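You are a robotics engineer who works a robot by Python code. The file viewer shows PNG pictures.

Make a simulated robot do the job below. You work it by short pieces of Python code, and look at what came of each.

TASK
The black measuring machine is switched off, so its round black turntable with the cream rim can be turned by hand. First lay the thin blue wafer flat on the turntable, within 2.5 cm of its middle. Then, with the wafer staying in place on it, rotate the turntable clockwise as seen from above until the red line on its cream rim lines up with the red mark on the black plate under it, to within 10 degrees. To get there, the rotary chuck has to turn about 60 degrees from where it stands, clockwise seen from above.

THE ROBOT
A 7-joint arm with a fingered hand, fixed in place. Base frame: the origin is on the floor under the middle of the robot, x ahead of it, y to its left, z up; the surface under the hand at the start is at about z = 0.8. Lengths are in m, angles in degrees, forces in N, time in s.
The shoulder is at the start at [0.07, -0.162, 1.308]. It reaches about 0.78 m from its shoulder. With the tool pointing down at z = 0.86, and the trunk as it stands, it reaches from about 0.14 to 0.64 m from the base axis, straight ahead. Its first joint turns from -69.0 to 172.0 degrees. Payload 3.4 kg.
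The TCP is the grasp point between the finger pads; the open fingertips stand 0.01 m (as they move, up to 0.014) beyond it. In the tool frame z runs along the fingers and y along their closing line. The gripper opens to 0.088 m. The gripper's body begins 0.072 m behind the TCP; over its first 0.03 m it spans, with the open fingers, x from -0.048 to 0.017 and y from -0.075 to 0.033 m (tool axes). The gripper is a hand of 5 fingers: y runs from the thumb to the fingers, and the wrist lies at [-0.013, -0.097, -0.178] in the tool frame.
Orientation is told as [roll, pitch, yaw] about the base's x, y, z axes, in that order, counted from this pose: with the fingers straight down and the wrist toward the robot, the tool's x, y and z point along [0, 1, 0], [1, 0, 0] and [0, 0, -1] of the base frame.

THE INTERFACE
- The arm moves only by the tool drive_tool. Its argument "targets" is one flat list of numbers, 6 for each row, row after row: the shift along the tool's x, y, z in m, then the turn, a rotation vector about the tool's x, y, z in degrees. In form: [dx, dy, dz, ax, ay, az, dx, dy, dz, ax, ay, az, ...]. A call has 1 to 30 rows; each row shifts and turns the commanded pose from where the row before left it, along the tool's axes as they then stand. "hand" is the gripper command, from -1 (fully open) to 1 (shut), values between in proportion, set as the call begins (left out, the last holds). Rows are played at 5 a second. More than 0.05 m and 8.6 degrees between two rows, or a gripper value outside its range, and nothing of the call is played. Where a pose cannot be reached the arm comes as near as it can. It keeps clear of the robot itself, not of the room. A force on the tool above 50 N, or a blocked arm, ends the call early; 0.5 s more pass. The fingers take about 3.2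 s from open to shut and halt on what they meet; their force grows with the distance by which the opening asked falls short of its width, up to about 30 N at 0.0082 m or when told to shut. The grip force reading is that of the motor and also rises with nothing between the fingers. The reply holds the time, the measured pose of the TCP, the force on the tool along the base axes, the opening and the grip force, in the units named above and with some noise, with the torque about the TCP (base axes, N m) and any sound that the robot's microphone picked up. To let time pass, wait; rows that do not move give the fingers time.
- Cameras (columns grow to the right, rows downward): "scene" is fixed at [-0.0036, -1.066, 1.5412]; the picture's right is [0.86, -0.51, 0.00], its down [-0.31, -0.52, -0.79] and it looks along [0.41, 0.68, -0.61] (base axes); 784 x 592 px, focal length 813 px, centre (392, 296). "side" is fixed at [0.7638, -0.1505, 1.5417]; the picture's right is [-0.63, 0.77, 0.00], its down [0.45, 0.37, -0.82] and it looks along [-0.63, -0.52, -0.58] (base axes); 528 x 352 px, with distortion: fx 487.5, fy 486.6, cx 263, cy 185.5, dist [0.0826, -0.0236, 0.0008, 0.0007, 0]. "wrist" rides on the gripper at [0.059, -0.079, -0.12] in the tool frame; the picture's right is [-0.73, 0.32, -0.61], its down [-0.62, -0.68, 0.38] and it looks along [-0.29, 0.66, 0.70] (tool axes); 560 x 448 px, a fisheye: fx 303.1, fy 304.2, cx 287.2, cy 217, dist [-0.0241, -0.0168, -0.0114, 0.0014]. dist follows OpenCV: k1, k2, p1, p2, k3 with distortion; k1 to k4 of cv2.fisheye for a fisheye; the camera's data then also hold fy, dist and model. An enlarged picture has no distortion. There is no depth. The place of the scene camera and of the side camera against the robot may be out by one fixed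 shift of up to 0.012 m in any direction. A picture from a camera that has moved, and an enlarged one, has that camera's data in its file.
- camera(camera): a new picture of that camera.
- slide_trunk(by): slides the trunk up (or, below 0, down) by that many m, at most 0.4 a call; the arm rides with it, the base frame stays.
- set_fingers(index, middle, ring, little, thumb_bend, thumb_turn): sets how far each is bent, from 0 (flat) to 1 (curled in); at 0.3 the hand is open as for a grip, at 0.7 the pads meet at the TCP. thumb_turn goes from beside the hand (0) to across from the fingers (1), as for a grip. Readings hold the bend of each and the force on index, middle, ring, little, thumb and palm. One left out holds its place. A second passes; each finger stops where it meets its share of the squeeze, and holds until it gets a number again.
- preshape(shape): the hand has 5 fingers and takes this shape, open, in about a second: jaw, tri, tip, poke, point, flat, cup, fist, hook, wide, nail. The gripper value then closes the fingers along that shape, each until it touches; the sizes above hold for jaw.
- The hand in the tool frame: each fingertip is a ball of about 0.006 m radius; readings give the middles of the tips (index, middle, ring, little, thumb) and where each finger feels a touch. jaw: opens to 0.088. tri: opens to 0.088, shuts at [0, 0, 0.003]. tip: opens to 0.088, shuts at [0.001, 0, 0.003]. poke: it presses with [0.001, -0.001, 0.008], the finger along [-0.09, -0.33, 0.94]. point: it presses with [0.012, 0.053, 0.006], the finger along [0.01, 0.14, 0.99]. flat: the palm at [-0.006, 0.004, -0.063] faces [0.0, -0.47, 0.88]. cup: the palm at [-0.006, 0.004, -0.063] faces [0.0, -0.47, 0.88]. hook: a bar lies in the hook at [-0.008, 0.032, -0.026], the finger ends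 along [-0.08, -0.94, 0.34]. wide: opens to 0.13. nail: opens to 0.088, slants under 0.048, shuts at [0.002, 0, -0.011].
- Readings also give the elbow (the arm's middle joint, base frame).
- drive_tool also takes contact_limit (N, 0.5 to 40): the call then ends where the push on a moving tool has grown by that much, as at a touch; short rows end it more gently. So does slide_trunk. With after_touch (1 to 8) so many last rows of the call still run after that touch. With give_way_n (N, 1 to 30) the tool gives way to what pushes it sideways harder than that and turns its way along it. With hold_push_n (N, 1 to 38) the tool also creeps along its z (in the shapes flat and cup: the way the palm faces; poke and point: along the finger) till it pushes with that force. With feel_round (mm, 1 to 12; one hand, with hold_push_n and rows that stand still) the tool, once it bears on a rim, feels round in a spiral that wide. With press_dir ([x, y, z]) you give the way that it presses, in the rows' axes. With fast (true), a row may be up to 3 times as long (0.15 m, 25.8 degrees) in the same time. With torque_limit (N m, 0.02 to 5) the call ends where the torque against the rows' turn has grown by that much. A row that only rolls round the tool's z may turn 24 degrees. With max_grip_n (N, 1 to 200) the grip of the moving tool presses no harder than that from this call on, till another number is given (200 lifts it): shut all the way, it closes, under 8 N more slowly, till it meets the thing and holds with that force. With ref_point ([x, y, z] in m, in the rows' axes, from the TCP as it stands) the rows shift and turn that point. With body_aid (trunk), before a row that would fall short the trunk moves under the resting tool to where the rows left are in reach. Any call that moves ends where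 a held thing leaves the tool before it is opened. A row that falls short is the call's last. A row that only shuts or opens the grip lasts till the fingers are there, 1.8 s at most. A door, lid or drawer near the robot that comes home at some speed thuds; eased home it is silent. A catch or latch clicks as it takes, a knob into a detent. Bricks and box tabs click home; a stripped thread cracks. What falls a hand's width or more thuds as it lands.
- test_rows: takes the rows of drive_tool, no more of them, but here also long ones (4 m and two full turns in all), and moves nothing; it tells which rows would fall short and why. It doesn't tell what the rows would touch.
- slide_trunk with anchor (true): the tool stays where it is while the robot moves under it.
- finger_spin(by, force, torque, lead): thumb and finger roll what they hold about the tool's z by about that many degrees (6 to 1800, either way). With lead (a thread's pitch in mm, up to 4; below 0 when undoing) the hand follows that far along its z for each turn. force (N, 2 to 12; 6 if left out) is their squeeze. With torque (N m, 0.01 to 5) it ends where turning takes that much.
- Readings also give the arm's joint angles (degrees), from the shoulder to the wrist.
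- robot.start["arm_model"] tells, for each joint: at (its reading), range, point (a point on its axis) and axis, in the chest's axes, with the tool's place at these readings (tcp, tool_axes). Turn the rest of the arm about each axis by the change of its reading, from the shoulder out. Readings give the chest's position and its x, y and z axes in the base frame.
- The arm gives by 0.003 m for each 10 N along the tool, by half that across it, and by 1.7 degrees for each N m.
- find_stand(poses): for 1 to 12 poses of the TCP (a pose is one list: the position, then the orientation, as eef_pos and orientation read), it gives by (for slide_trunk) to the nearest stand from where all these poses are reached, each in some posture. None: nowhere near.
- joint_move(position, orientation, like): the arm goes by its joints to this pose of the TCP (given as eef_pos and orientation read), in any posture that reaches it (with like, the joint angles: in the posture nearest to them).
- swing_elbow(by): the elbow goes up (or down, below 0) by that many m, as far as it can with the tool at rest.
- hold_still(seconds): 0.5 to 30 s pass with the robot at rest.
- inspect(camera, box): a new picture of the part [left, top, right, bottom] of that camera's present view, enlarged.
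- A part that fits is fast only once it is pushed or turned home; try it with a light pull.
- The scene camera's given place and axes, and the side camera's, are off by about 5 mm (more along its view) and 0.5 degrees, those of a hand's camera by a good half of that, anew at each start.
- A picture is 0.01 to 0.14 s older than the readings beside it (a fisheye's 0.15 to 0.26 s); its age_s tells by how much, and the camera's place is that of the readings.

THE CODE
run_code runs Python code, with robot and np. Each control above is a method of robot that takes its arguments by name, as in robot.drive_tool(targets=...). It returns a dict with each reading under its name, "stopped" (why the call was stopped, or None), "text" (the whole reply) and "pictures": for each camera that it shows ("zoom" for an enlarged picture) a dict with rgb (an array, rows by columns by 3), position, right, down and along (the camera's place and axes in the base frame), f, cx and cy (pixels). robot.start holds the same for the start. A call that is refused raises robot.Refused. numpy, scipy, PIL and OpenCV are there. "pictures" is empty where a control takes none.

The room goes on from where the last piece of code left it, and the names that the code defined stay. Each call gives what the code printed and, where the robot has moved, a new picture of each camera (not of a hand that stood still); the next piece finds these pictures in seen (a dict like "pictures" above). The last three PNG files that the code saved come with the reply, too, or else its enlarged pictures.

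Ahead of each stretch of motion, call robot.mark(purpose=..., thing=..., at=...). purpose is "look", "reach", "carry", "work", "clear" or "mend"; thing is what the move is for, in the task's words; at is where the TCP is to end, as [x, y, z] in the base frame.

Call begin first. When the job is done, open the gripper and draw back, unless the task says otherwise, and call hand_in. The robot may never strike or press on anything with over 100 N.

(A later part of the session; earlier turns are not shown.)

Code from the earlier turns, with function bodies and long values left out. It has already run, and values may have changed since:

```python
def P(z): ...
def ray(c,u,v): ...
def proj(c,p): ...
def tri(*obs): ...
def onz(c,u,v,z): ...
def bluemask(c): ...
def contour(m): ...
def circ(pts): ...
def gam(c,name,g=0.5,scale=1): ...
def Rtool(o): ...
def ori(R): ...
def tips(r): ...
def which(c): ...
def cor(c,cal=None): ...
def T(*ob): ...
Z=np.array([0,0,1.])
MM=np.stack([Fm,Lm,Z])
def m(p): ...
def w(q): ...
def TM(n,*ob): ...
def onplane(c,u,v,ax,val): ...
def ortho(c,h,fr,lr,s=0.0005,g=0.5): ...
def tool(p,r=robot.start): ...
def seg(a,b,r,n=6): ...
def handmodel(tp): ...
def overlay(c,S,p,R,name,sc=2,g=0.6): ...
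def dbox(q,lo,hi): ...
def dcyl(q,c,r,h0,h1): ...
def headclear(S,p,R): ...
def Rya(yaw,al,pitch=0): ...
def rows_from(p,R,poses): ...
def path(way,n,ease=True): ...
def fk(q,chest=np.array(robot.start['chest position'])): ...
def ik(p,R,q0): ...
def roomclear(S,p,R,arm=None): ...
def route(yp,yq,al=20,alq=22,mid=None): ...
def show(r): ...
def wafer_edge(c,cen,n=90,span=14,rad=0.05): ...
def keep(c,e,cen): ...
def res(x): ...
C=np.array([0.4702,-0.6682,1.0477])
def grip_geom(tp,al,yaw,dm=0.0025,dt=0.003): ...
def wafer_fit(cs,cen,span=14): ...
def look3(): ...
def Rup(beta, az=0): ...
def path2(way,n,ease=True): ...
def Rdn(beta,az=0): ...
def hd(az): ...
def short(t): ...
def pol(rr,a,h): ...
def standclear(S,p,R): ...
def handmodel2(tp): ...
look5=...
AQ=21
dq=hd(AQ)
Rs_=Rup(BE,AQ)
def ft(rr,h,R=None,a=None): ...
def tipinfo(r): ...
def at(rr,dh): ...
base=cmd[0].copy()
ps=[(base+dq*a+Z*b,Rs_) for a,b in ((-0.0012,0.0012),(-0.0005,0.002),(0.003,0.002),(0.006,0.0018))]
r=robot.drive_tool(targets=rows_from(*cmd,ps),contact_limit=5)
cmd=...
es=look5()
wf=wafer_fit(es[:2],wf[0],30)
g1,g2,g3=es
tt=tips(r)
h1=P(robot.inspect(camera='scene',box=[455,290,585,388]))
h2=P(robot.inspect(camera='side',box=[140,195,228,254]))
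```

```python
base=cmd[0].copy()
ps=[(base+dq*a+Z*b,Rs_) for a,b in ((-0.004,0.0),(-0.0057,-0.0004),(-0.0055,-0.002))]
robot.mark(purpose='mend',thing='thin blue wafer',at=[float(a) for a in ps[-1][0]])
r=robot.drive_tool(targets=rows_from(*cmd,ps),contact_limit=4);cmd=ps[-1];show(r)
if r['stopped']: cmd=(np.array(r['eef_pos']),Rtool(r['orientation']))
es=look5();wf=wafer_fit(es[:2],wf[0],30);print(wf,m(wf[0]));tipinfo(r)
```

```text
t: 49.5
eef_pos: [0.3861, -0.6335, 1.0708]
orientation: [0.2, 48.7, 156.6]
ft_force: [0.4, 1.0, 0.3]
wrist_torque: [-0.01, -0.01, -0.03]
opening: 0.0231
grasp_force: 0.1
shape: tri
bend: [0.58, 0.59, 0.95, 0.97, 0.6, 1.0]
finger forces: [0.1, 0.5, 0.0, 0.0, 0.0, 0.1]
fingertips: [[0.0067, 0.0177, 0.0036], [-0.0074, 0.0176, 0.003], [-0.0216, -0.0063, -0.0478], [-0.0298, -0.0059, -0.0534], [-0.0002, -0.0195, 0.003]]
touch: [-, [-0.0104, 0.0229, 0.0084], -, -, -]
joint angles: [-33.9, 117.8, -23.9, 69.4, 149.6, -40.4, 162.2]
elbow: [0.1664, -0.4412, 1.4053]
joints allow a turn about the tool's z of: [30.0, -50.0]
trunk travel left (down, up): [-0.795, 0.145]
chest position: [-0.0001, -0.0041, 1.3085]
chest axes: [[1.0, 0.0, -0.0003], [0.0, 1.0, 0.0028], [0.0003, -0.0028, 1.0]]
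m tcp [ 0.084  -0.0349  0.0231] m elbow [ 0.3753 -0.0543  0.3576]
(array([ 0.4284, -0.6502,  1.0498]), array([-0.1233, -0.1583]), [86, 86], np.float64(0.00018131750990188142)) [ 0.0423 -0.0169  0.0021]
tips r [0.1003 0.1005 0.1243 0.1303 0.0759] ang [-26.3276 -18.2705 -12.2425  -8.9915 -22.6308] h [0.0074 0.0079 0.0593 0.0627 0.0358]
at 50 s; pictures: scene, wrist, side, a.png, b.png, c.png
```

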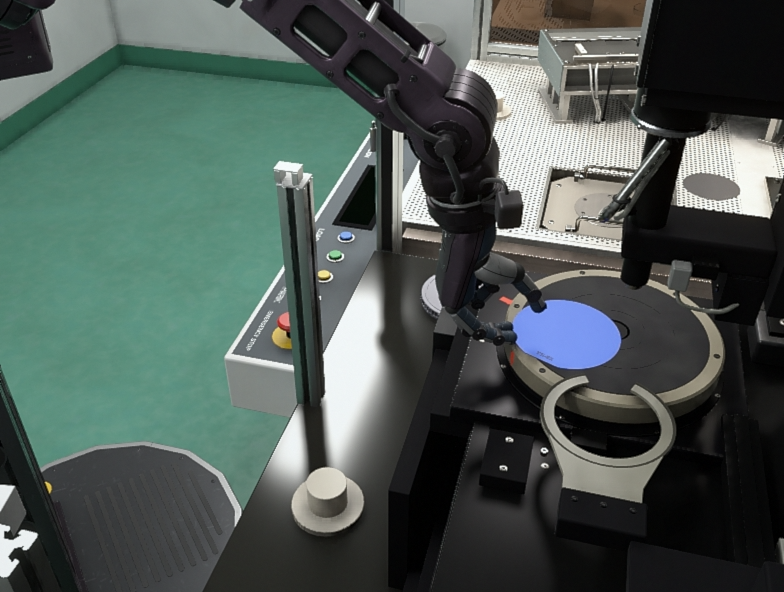

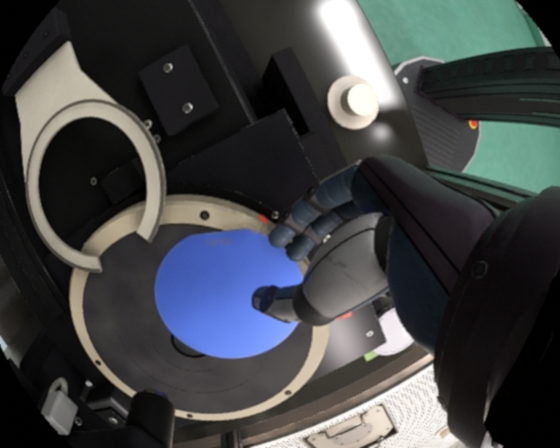

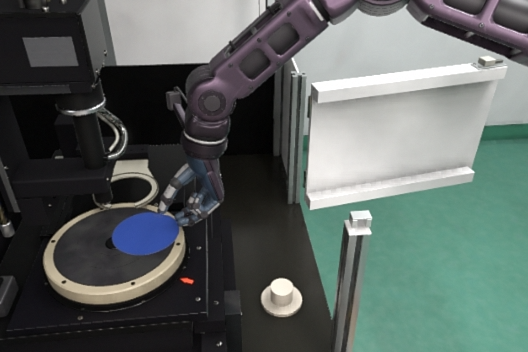

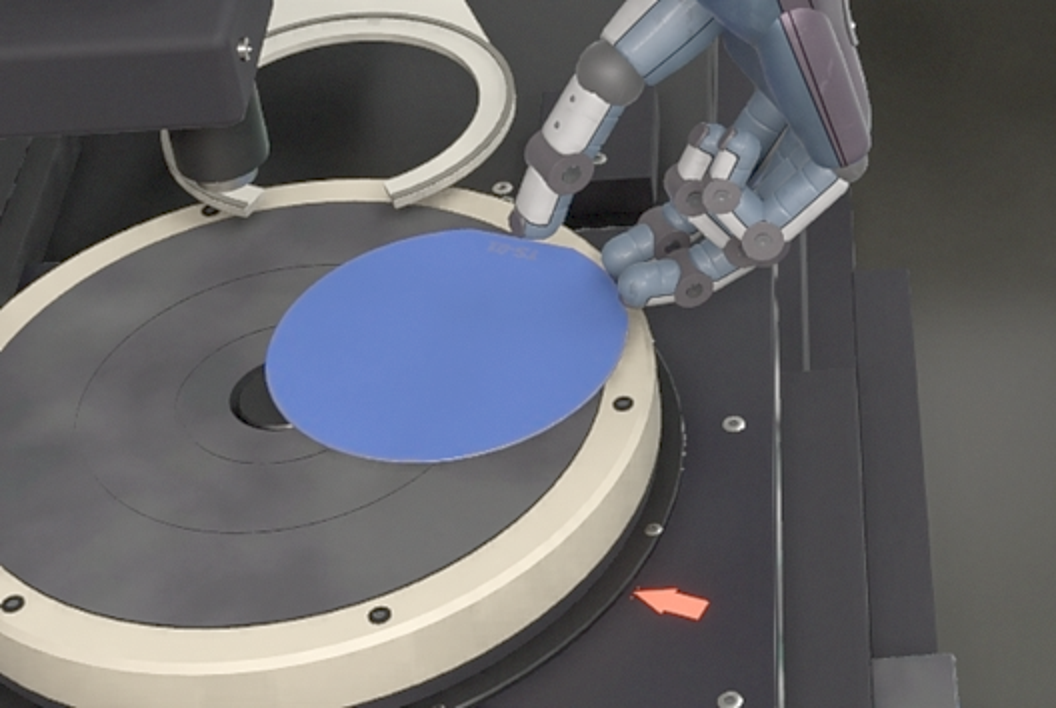

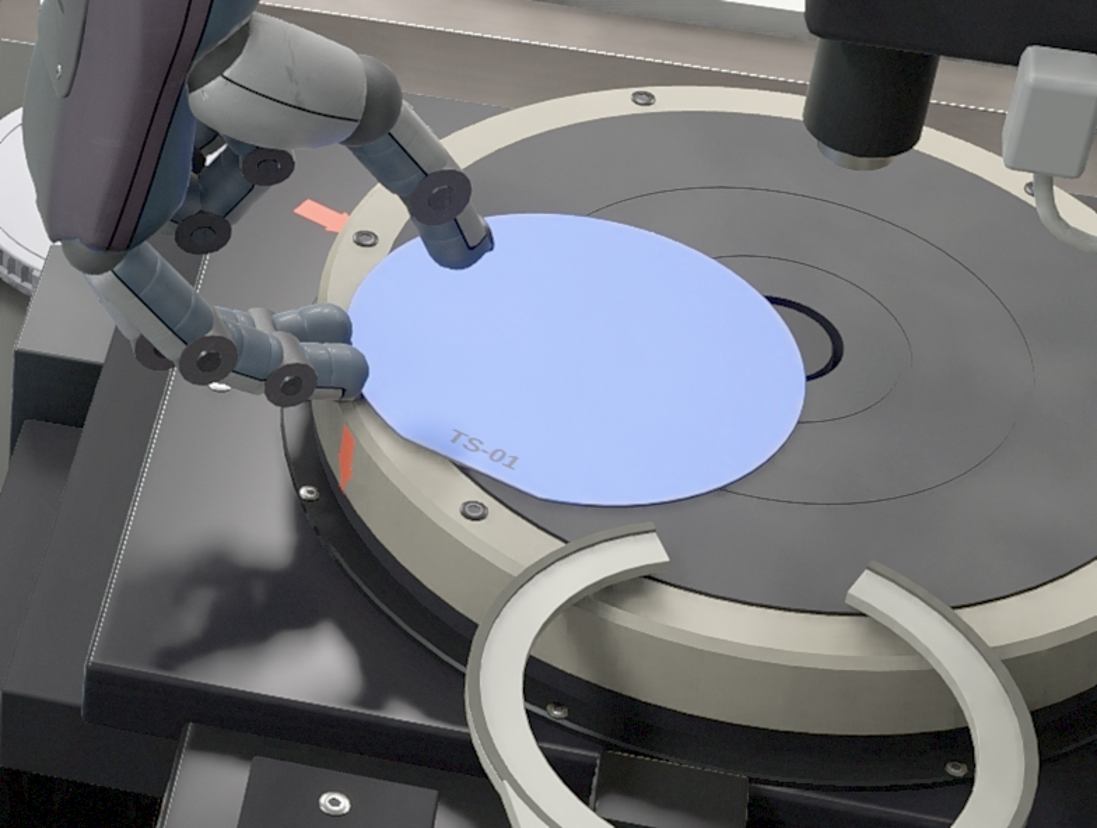

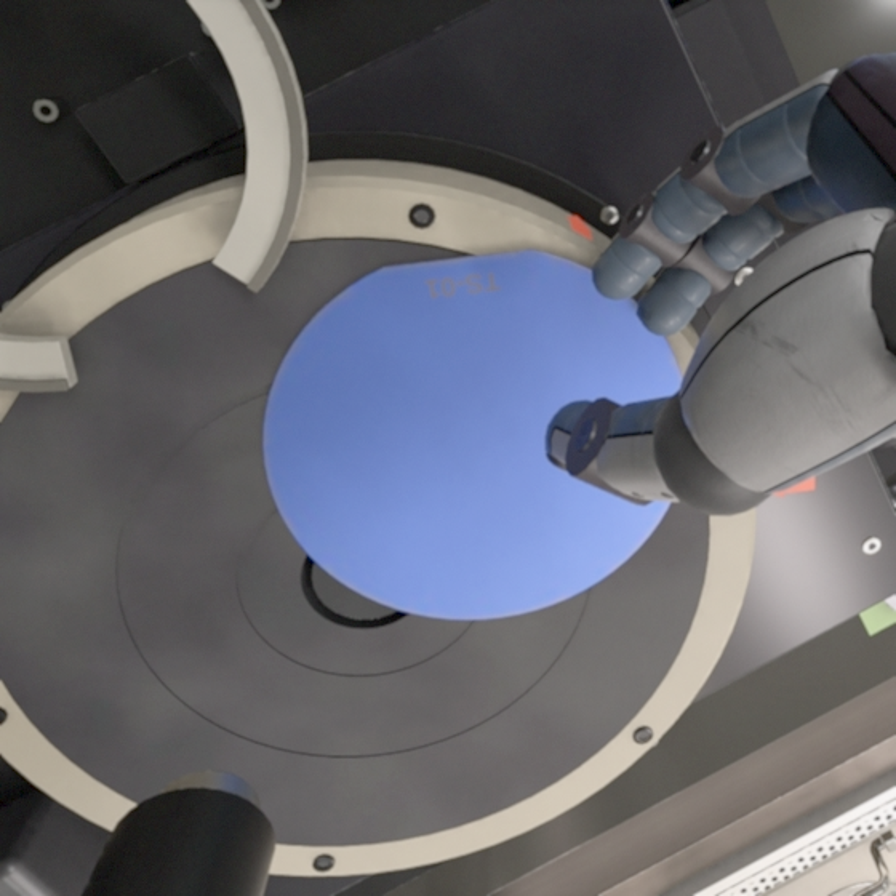

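```python
base=cmd[0].copy();side=np.cross(Z,dq)
robot.mark(purpose='carry',thing='thin blue wafer',at=[float(a) for a in base+dq*0.046])
ps=[(base+dq*a,Rs_) for a in (0.001,0.004,0.008,0.012,0.016)]
pdn=[float(a) for a in Rs_.T@(-Z)]
r=robot.drive_tool(targets=rows_from(*cmd,ps),hold_push_n=1.3,press_dir=pdn);cmd=ps[-1];show(r)
es=look5();wf=wafer_fit(es[:2],wf[0]+dq*0.006,36);print(wf,m(wf[0]));tipinfo(r);print(np.array(r['eef_pos'])-cmd[0])
```

```text
t: 50.9
eef_pos: [0.3968, -0.6386, 1.0727]
orientation: [0.2, 48.3, 156.5]
ft_force: [-6.2, 2.9, 4.4]
wrist_torque: [0.17, 0.21, 0.03]
opening: 0.0232
grasp_force: 0.1
shape: tri
bend: [0.58, 0.58, 0.95, 0.97, 0.6, 1.0]
finger forces: [0.1, 8.3, 0.0, 0.0, 0.0, 0.1]
fingertips: [[0.0067, 0.0177, 0.0036], [-0.0069, 0.0197, 0.0029], [-0.0216, -0.0063, -0.0478], [-0.0298, -0.0059, -0.0534], [-0.0002, -0.0195, 0.003]]
touch: [-, [-0.0072, 0.0315, 0.0011], -, -, -]
joint angles: [-40.1, 117.3, -17.4, 63.3, 150.3, -44.3, 161.3]
elbow: [0.1761, -0.44, 1.3948]
joints allow a turn about the tool's z of: [30.0, -50.0]
trunk travel left (down, up): [-0.795, 0.145]
chest position: [-0.0024, -0.0017, 1.3094]
chest axes: [[1.0, -0.0003, 0.0017], [0.0003, 1.0, 0.0011], [-0.0017, -0.0011, 1.0]]
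m tcp [ 0.0728 -0.031   0.025 ] m elbow [ 0.3693 -0.0466  0.3471]
(array([ 0.4366, -0.653 ,  1.0498]), array([-0.2044, -0.0998]), [88, 89], np.float64(0.00018372984554170663)) [ 0.0345 -0.013   0.0021]
tips r [0.0887 0.0902 0.1123 0.1183 0.0639] ang [-27.2195 -18.4695 -11.425   -7.8785 -23.2332] h [0.0094 0.0083 0.0615 0.0649 0.0376]
[-0.0029  0.0003  0.003 ]
at 51 s; pictures: scene, wrist, side, a.png, b.png, c.png
```

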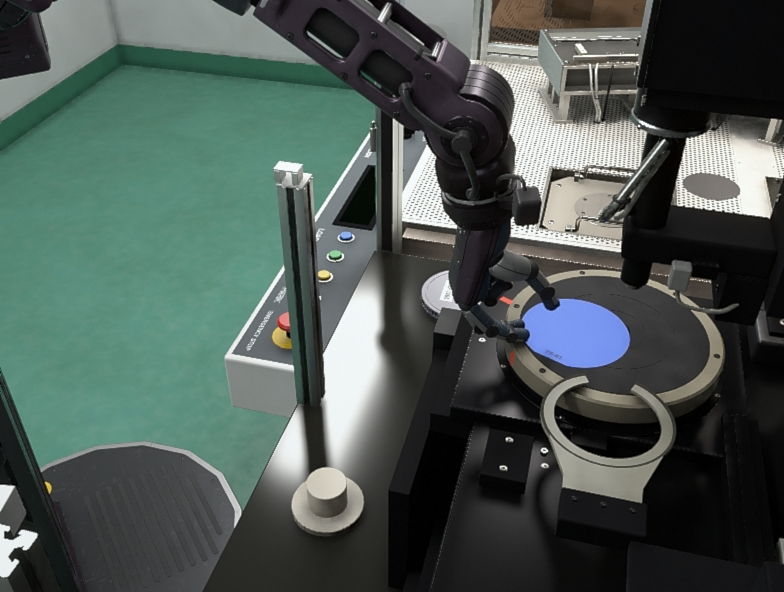

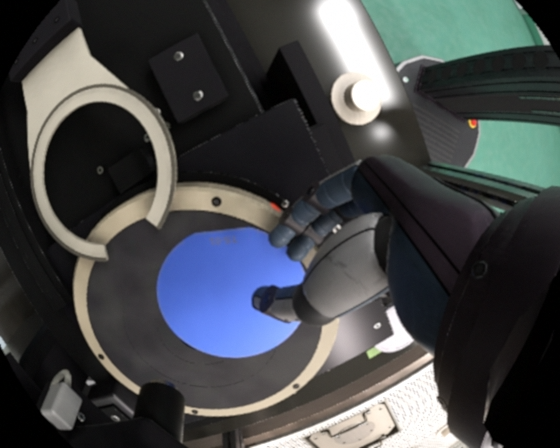

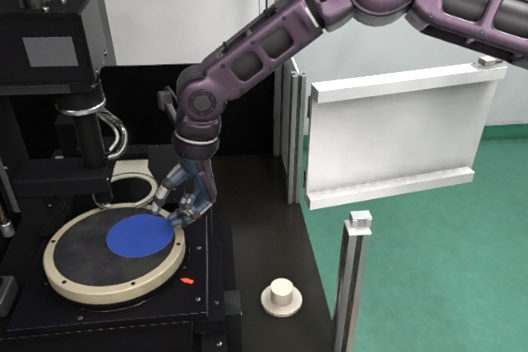

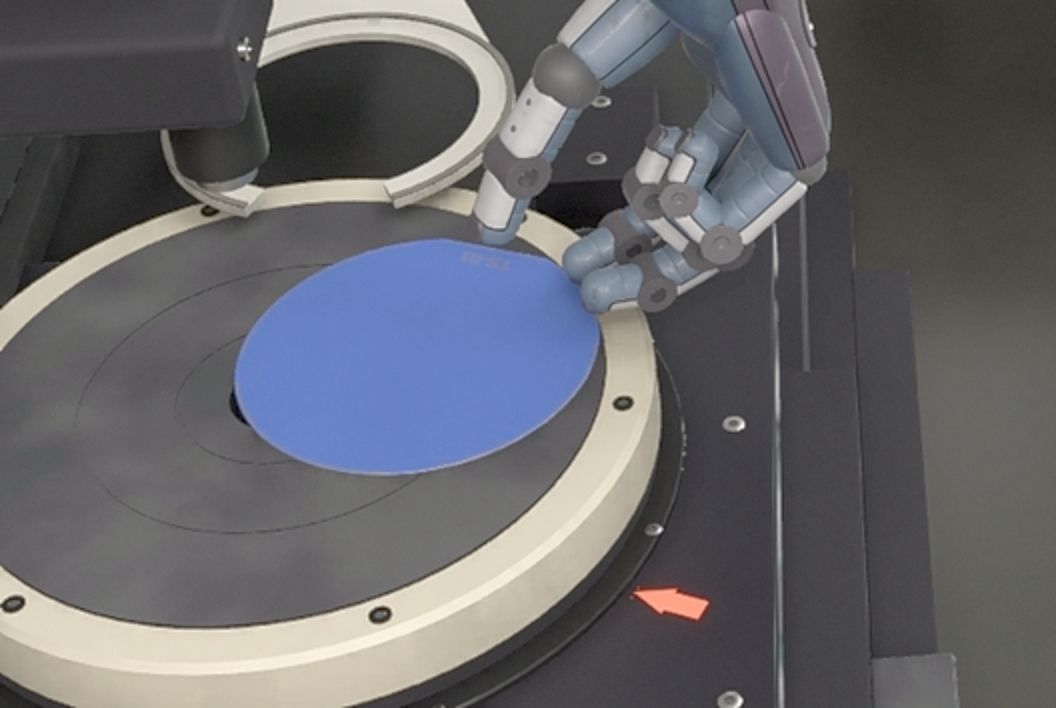

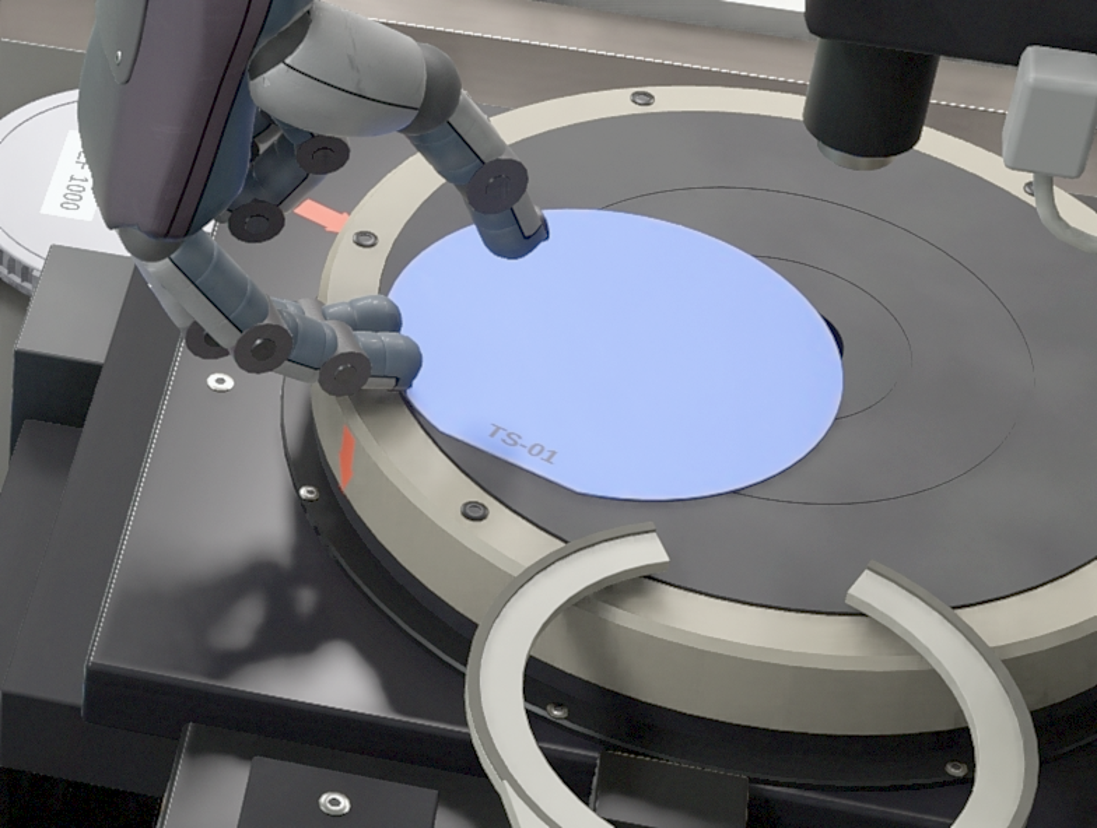

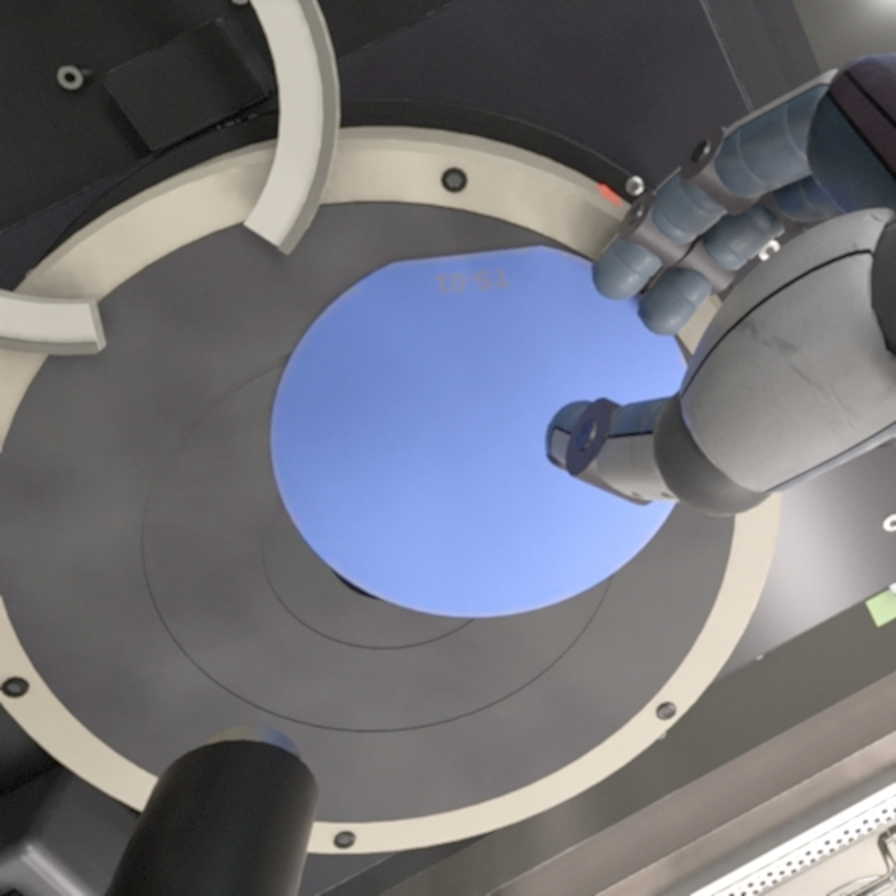

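```python
cmd=(cmd[0]+Z*0.002,cmd[1])
tpp=np.array([[0.007,0.0335,0.0045],[-0.0075,0.0335,0.004],[-0.021,-0.005,-0.048],[-0.031,-0.006,-0.053],[0,-0.0335,0.003]])
HP=handmodel2(tpp);fm=tpp[:2].mean(0)
for be in (38,40,42,45):
    R=Rup(be,AQ);print(be,{k:round(v,3) for k,v in headclear(HP,C-dq*0.056+Z*0.007-R@fm,R).items()})
BE=41;Rs_=Rup(BE,AQ)
goal=ft(0.0945,0.0105)
ps=path2([cmd,(cmd[0]-dq*0.005+Z*0.004,cmd[1]),goal],6,False)
t=robot.test_rows(targets=rows_from(*cmd,ps+[ft(0.055,0.007)]));print(short(t))
robot.mark(purpose='mend',thing='thin blue wafer',at=[float(a) for a in goal[0]])
r=robot.drive_tool(targets=rows_from(*cmd,ps),hand=-0.23);cmd=ps[-1];show(r)
es=look5();wf=wafer_fit(es[:2],wf[0],30);print(wf,m(wf[0]));tipinfo(r);print(np.array(r['eef_pos'])-cmd[0])
```

```text
38 {'lens': np.float64(0.009), 'bracket': np.float64(0.03), 'tube': np.float64(0.05), 'head': np.float64(0.051), 'cable': np.float64(0.026)}
40 {'lens': np.float64(0.009), 'bracket': np.float64(0.029), 'tube': np.float64(0.044), 'head': np.float64(0.046), 'cable': np.float64(0.02)}
42 {'lens': np.float64(0.008), 'bracket': np.float64(0.029), 'tube': np.float64(0.037), 'head': np.float64(0.041), 'cable': np.float64(0.015)}
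45 {'lens': np.float64(0.008), 'bracket': np.float64(0.027), 'tube': np.float64(0.027), 'head': np.float64(0.03), 'cable': np.float64(0.007)}
OK
t: 52.6
eef_pos: [0.4004, -0.6378, 1.0861]
orientation: [0.0, 49.5, 156.3]
ft_force: [-1.2, -0.2, 3.2]
wrist_torque: [0.06, 0.11, 0.01]
opening: 0.0613
grasp_force: 0.0
shape: tri
bend: [0.43, 0.39, 0.95, 0.97, 0.44, 0.99]
finger forces: [0.1, 3.6, 0.1, 0.0, 0.1, 0.0]
fingertips: [[0.007, 0.0356, 0.0043], [-0.0071, 0.0397, 0.0039], [-0.0216, -0.0063, -0.0478], [-0.0298, -0.0059, -0.0534], [-0.0001, -0.0343, 0.0029]]
touch: [-, [-0.0085, 0.0453, 0.0067], -, -, -]
joint angles: [-35.8, 118.1, -20.1, 65.3, 149.7, -43.7, 162.2]
elbow: [0.1746, -0.4374, 1.4046]
joints allow a turn about the tool's z of: [30.0, -50.0]
trunk travel left (down, up): [-0.795, 0.145]
chest position: [-0.0017, -0.0023, 1.3089]
chest axes: [[1.0, -0.0002, 0.0005], [0.0002, 1.0, 0.0021], [-0.0005, -0.0021, 1.0]]
m tcp [ 0.0709 -0.0279  0.0384] m elbow [ 0.3722 -0.0458  0.3569]
(array([ 0.4368, -0.6523,  1.0498]), array([-0.2582, -0.1445]), [83, 90], np.float64(0.00016386102700127747)) [ 0.0349 -0.0124  0.0021]
tips r [0.0963 0.0992 0.1105 0.1167 0.0517] ang [-25.6017 -17.3225 -10.1414  -6.6191 -21.4329] h [0.0085 0.0057 0.0742 0.0776 0.0626]
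[-0.0005 -0.0002 -0.0002]
at 53 s; pictures: scene, wrist, side, a.png, b.png, c.png
```

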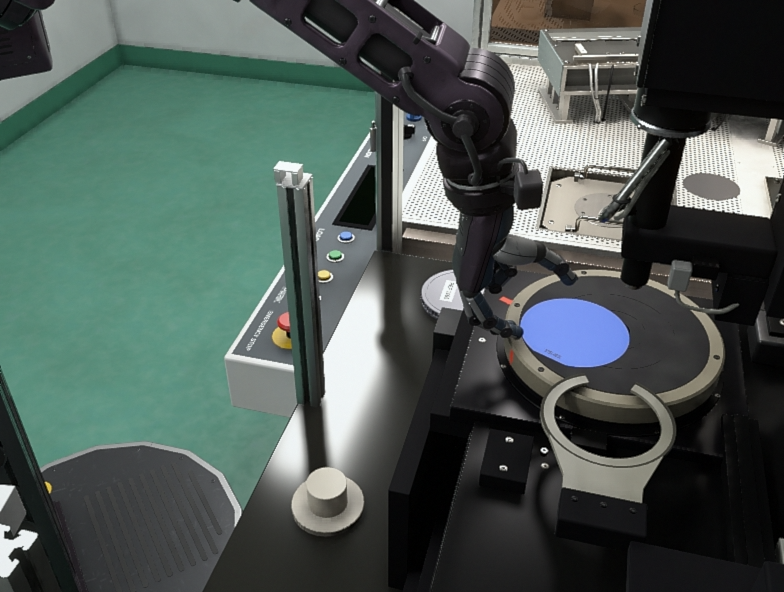

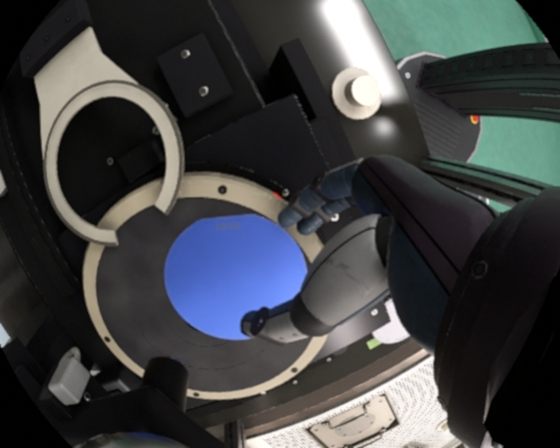

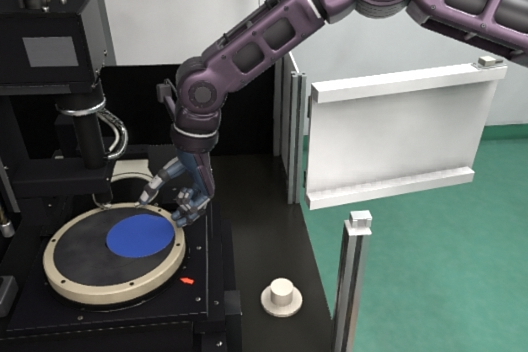

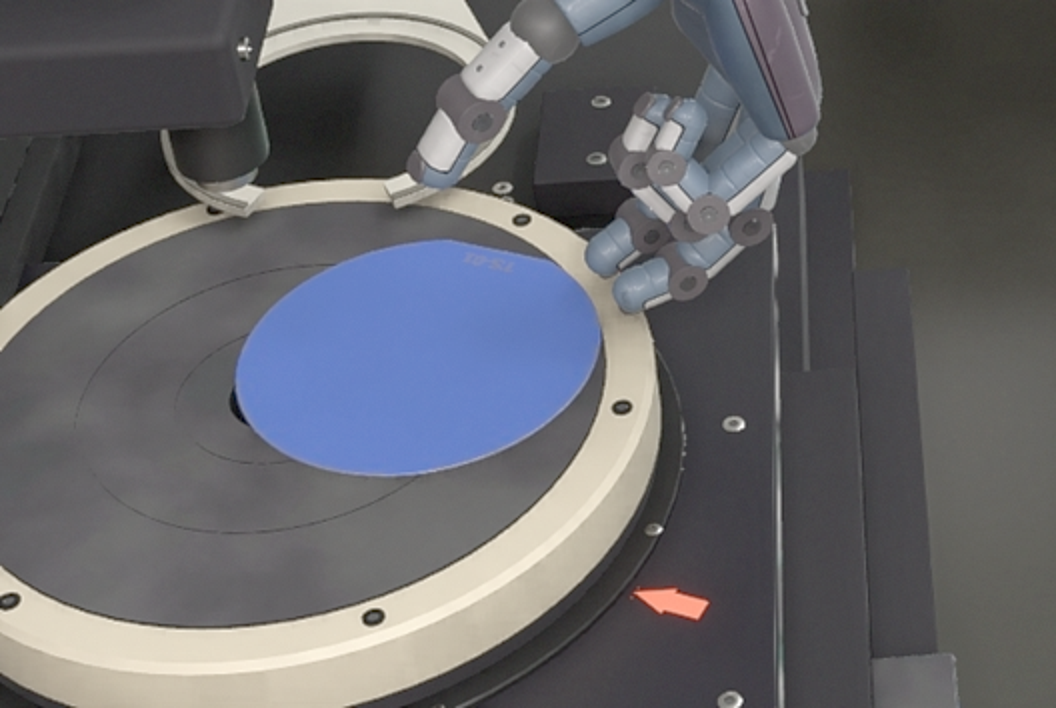

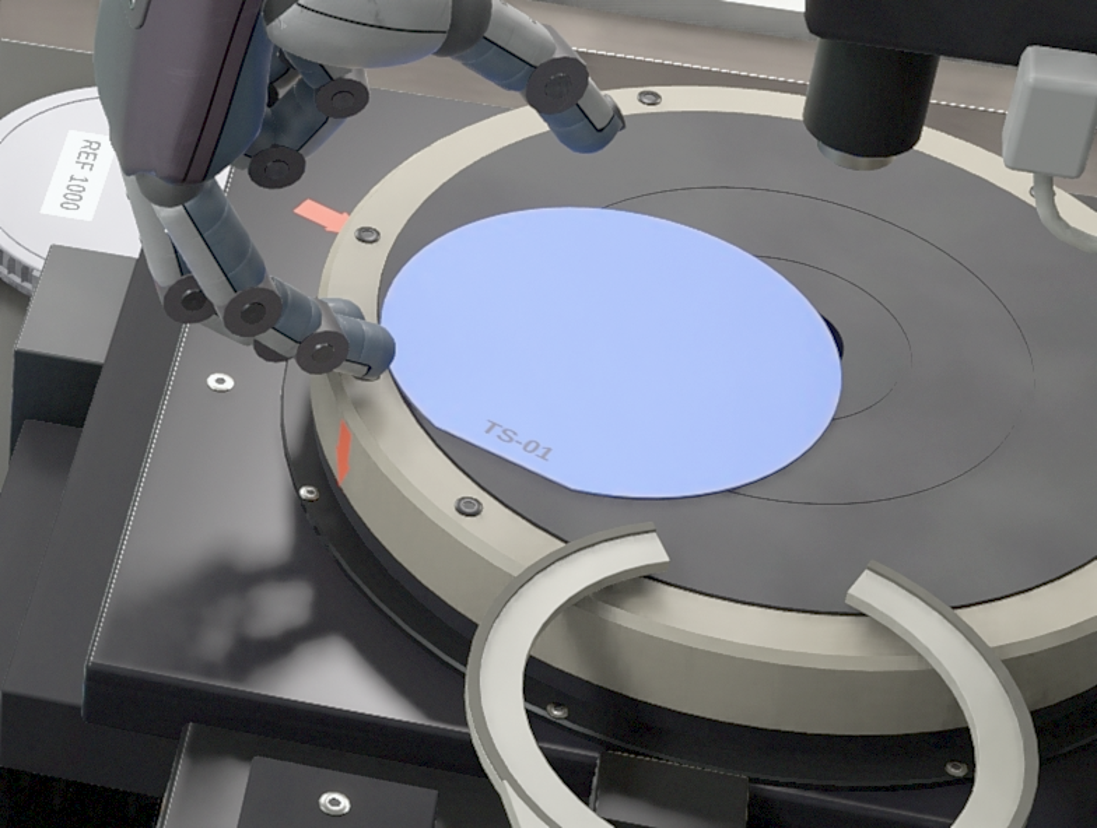

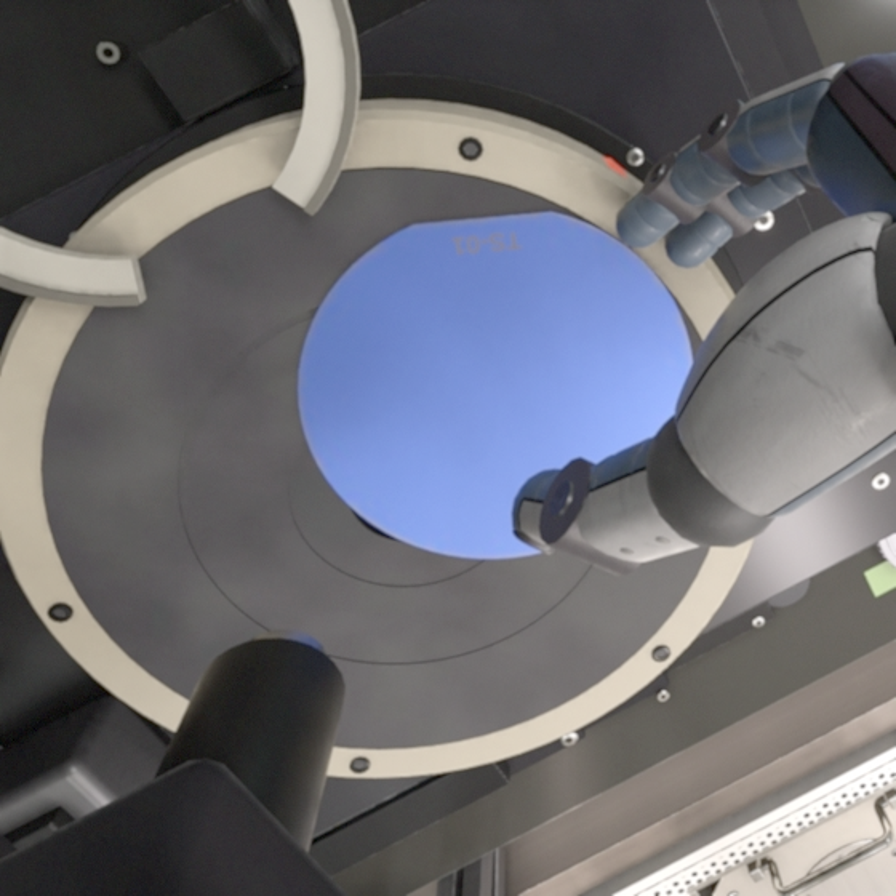

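```python
base=cmd[0].copy()
ps=[(base+dq*a+Z*b,Rs_) for a,b in ((0.0,0.002),(0.001,0.0025),(0.002,0.0025))]
r=robot.drive_tool(targets=rows_from(*cmd,ps));cmd=ps[-1];show(r)
es=look5();wf=wafer_fit(es[:2],wf[0],30);print(wf,m(wf[0]));tipinfo(r);print(np.array(r['eef_pos'])-cmd[0])
```

```text
t: 53.7
eef_pos: [0.4043, -0.6398, 1.0869]
orientation: [0.0, 49.7, 156.4]
ft_force: [0.7, 0.5, 1.4]
wrist_torque: [0.02, 0.03, 0.03]
opening: 0.0556
grasp_force: 0.1
shape: tri
bend: [0.45, 0.45, 0.95, 0.97, 0.44, 0.99]
finger forces: [0.1, 0.0, 0.0, 0.0, 0.0, 0.0]
fingertips: [[0.007, 0.0333, 0.0032], [-0.0077, 0.0329, 0.003], [-0.0216, -0.0063, -0.0478], [-0.0298, -0.0059, -0.0534], [-0.0001, -0.0343, 0.0029]]
joint angles: [-36.3, 118.2, -19.5, 64.7, 149.8, -43.9, 162.2]
elbow: [0.1746, -0.4387, 1.4055]
joints allow a turn about the tool's z of: [30.0, -50.0]
trunk travel left (down, up): [-0.795, 0.145]
chest position: [-0.0002, -0.0039, 1.3087]
chest axes: [[1.0, 0.0, -0.0003], [0.0, 1.0, 0.0029], [0.0003, -0.0029, 1.0]]
m tcp [ 0.0667 -0.0265  0.0392] m elbow [ 0.3713 -0.0467  0.3578]
(array([ 0.4368, -0.6523,  1.0498]), array([-0.2749, -0.1263]), [84, 90], np.float64(0.00015830771434450358)) [ 0.0349 -0.0124  0.0021]
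tips r [0.0912 0.091  0.1063 0.1126 0.0474] ang [-26.0302 -16.7748  -9.8713  -6.2407 -21.7125] h [0.0117 0.0122 0.0749 0.0782 0.0635]
[ 0.0016 -0.0014 -0.0019]
at 54 s; pictures: scene, wrist, side, a.png, b.png, c.png
```

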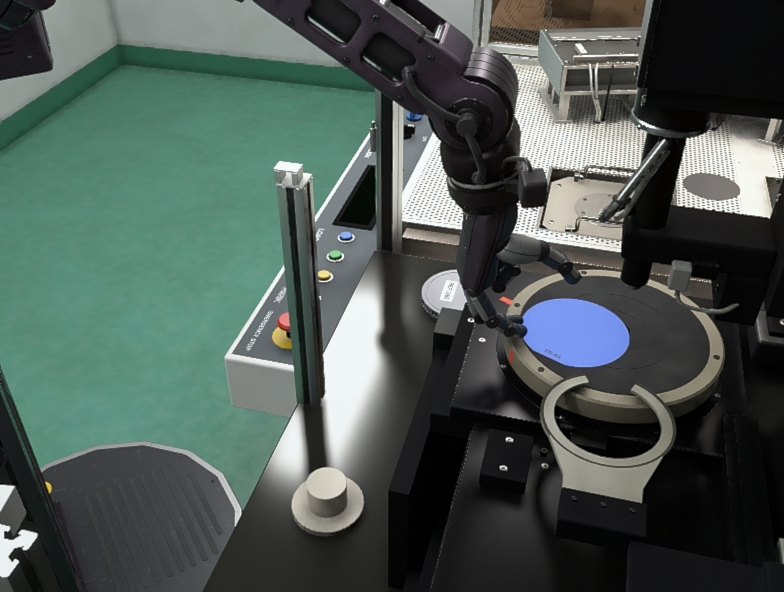

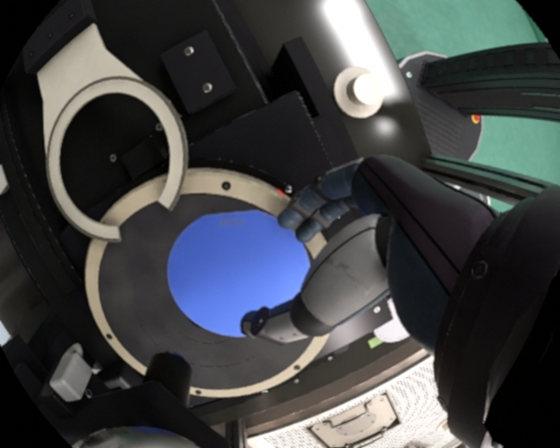

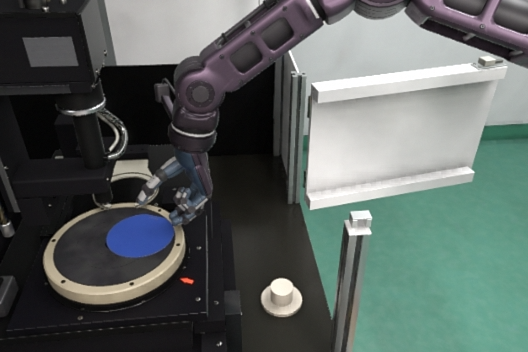

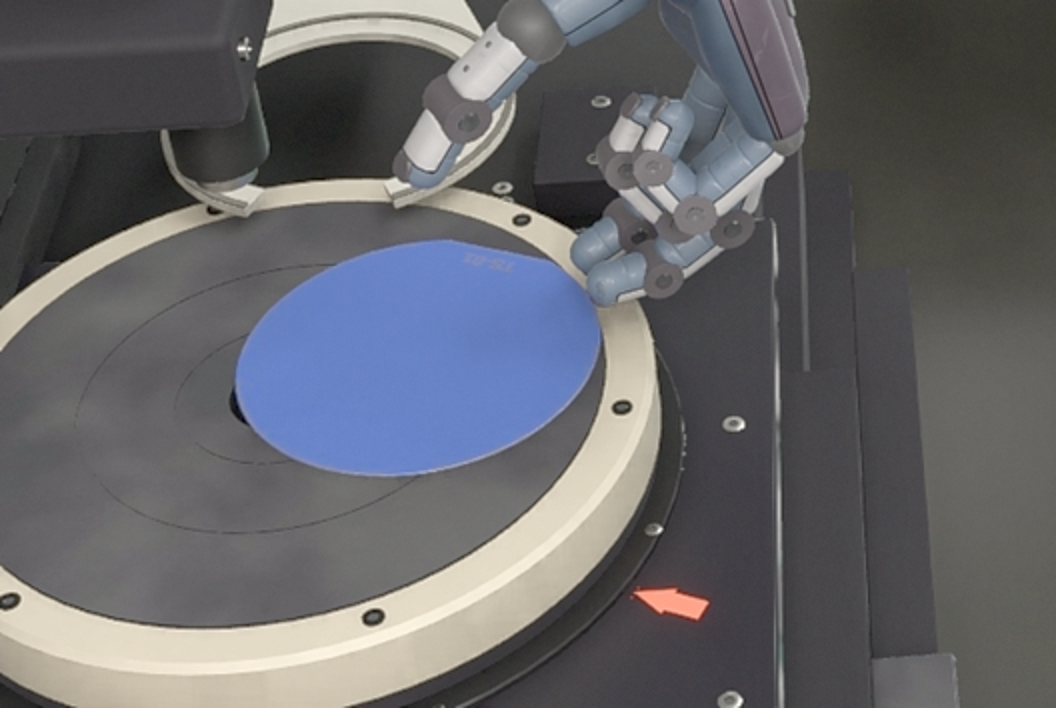

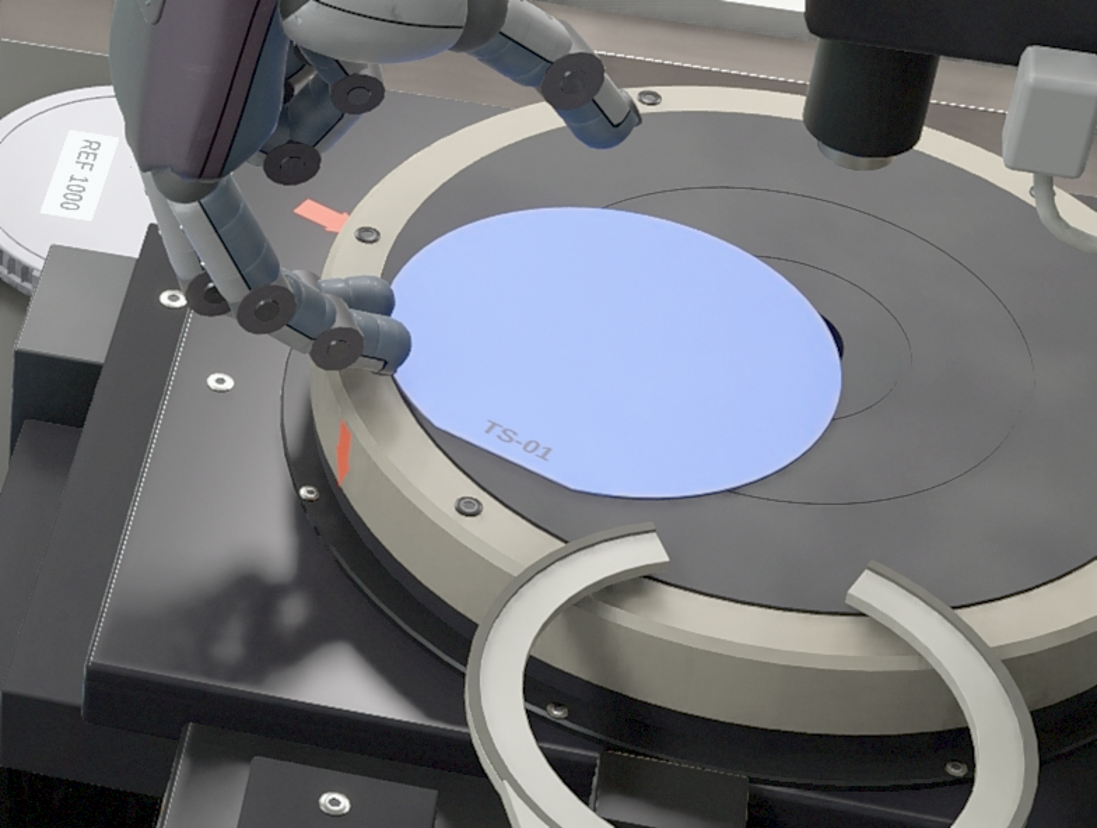

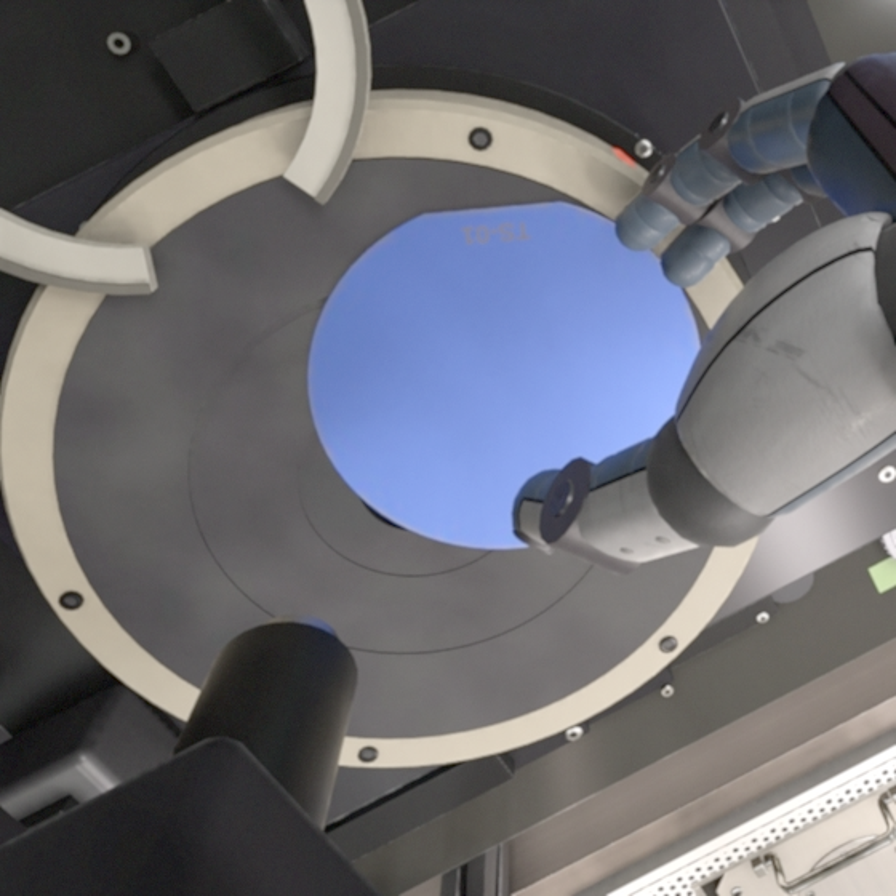

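```python
r=robot.set_fingers(thumb_bend=0.58);print(r['fingertips'],r['eef_pos'])
base=cmd[0].copy();dp=hd(19.5)
robot.mark(purpose='carry',thing='thin blue wafer',at=[float(a) for a in np.array(r['eef_pos'])+dp*0.036-Z*0.0045])
ps=[(base+dp*a+Z*b+side*0.001,Rs_) for a,b in ((-0.001,-0.003),(-0.001,-0.0048))]
r=robot.drive_tool(targets=rows_from(*cmd,ps));cmd=ps[-1];show(r);tipinfo(r)
base=cmd[0].copy()
ps=[(base+dp*a,Rs_) for a in (0.0,0.001,0.004,0.008,0.012,0.016)]
pdn=[float(a) for a in Rs_.T@(-Z)]
r=robot.drive_tool(targets=rows_from(*cmd,ps),hold_push_n=1.3,press_dir=pdn);cmd=ps[-1];show(r)
es=look5();wf=wafer_fit(es[:2],wf[0]+dq*0.007,40);print(wf,m(wf[0]));tipinfo(r);print(np.array(r['eef_pos'])-cmd[0])
```

```text
[[0.007, 0.0333, 0.0032], [-0.0077, 0.0329, 0.003], [-0.0216, -0.0063, -0.0478], [-0.0298, -0.0059, -0.0534], [0.0017, -0.0212, 0.0028]] [0.4043, -0.6396, 1.0871]
t: 55.4
eef_pos: [0.404, -0.6374, 1.0835]
orientation: [-0.1, 49.7, 156.4]
ft_force: [-0.5, -0.3, 0.2]
wrist_torque: [-0.02, -0.03, -0.01]
opening: 0.0398
grasp_force: 0.0
shape: fingers
bend: [0.45, 0.45, 0.95, 0.97, 0.52, 1.0]
finger forces: [0.0, 0.0, 0.1, 0.1, 0.0, 0.0]
fingertips: [[0.007, 0.0333, 0.0032], [-0.0077, 0.0329, 0.003], [-0.0216, -0.0063, -0.0478], [-0.0298, -0.0059, -0.0534], [0.0017, -0.0212, 0.0028]]
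joint angles: [-36.7, 118.0, -19.3, 65.2, 149.6, -43.1, 162.4]
elbow: [0.1745, -0.4376, 1.4019]
joints allow a turn about the tool's z of: [30.0, -50.0]
trunk travel left (down, up): [-0.795, 0.145]
chest position: [-0.0003, -0.0039, 1.3087]
chest axes: [[1.0, 0.0, -0.0002], [0.0, 1.0, 0.0028], [0.0002, -0.0028, 1.0]]
m tcp [ 0.0686 -0.025   0.0358] m elbow [ 0.3722 -0.046   0.3542]
tips r [0.0922 0.0925 0.1079 0.1143 0.0571] ang [-24.6777 -15.5498  -8.9674  -5.4474 -21.3742] h [0.0083 0.0088 0.0715 0.0749 0.0502]
t: 57.1
eef_pos: [0.4179, -0.6448, 1.0831]
orientation: [0.1, 49.6, 156.3]
ft_force: [-0.8, -0.1, 1.9]
wrist_torque: [0.08, 0.1, 0.01]
opening: 0.0391
grasp_force: 1.2
shape: fingers
bend: [0.46, 0.46, 0.95, 0.97, 0.53, 1.0]
finger forces: [0.5, 2.1, 0.0, 0.1, 0.0, 0.0]
fingertips: [[0.007, 0.0333, 0.0032], [-0.008, 0.032, 0.0034], [-0.0216, -0.0063, -0.0478], [-0.0298, -0.0059, -0.0534], [0.0017, -0.0212, 0.0028]]
touch: [[0.0037, 0.0351, 0.009], [-0.0082, 0.047, -0.0031], -, -, -]
joint angles: [-44.2, 117.7, -12.2, 58.6, 150.9, -46.5, 161.1]
elbow: [0.1857, -0.4376, 1.3867]
joints allow a turn about the tool's z of: [30.0, -50.0]
trunk travel left (down, up): [-0.795, 0.145]
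chest position: [-0.0004, -0.0012, 1.3089]
chest axes: [[1.0, 0.0, 0.0001], [0.0, 1.0, 0.0023], [-0.0001, -0.0023, 1.0]]
m tcp [ 0.0535 -0.0204  0.0354] m elbow [ 0.3642 -0.0381  0.339 ]
(array([ 0.4411, -0.6536,  1.0498]), array([-0.1874, -0.0894]), [89, 88], np.float64(0.000150788887693952)) [ 0.0309 -0.0103  0.0021]
tips r [0.0767 0.0759 0.0923 0.0989 0.0414] ang [-26.2349 -14.947   -7.4493  -3.4523 -23.0978] h [0.008  0.0088 0.0712 0.0745 0.0497]
[ 0.0012 -0.0008 -0.0009]
at 57 s; pictures: scene, wrist, side, a.png, b.png, c.png
```

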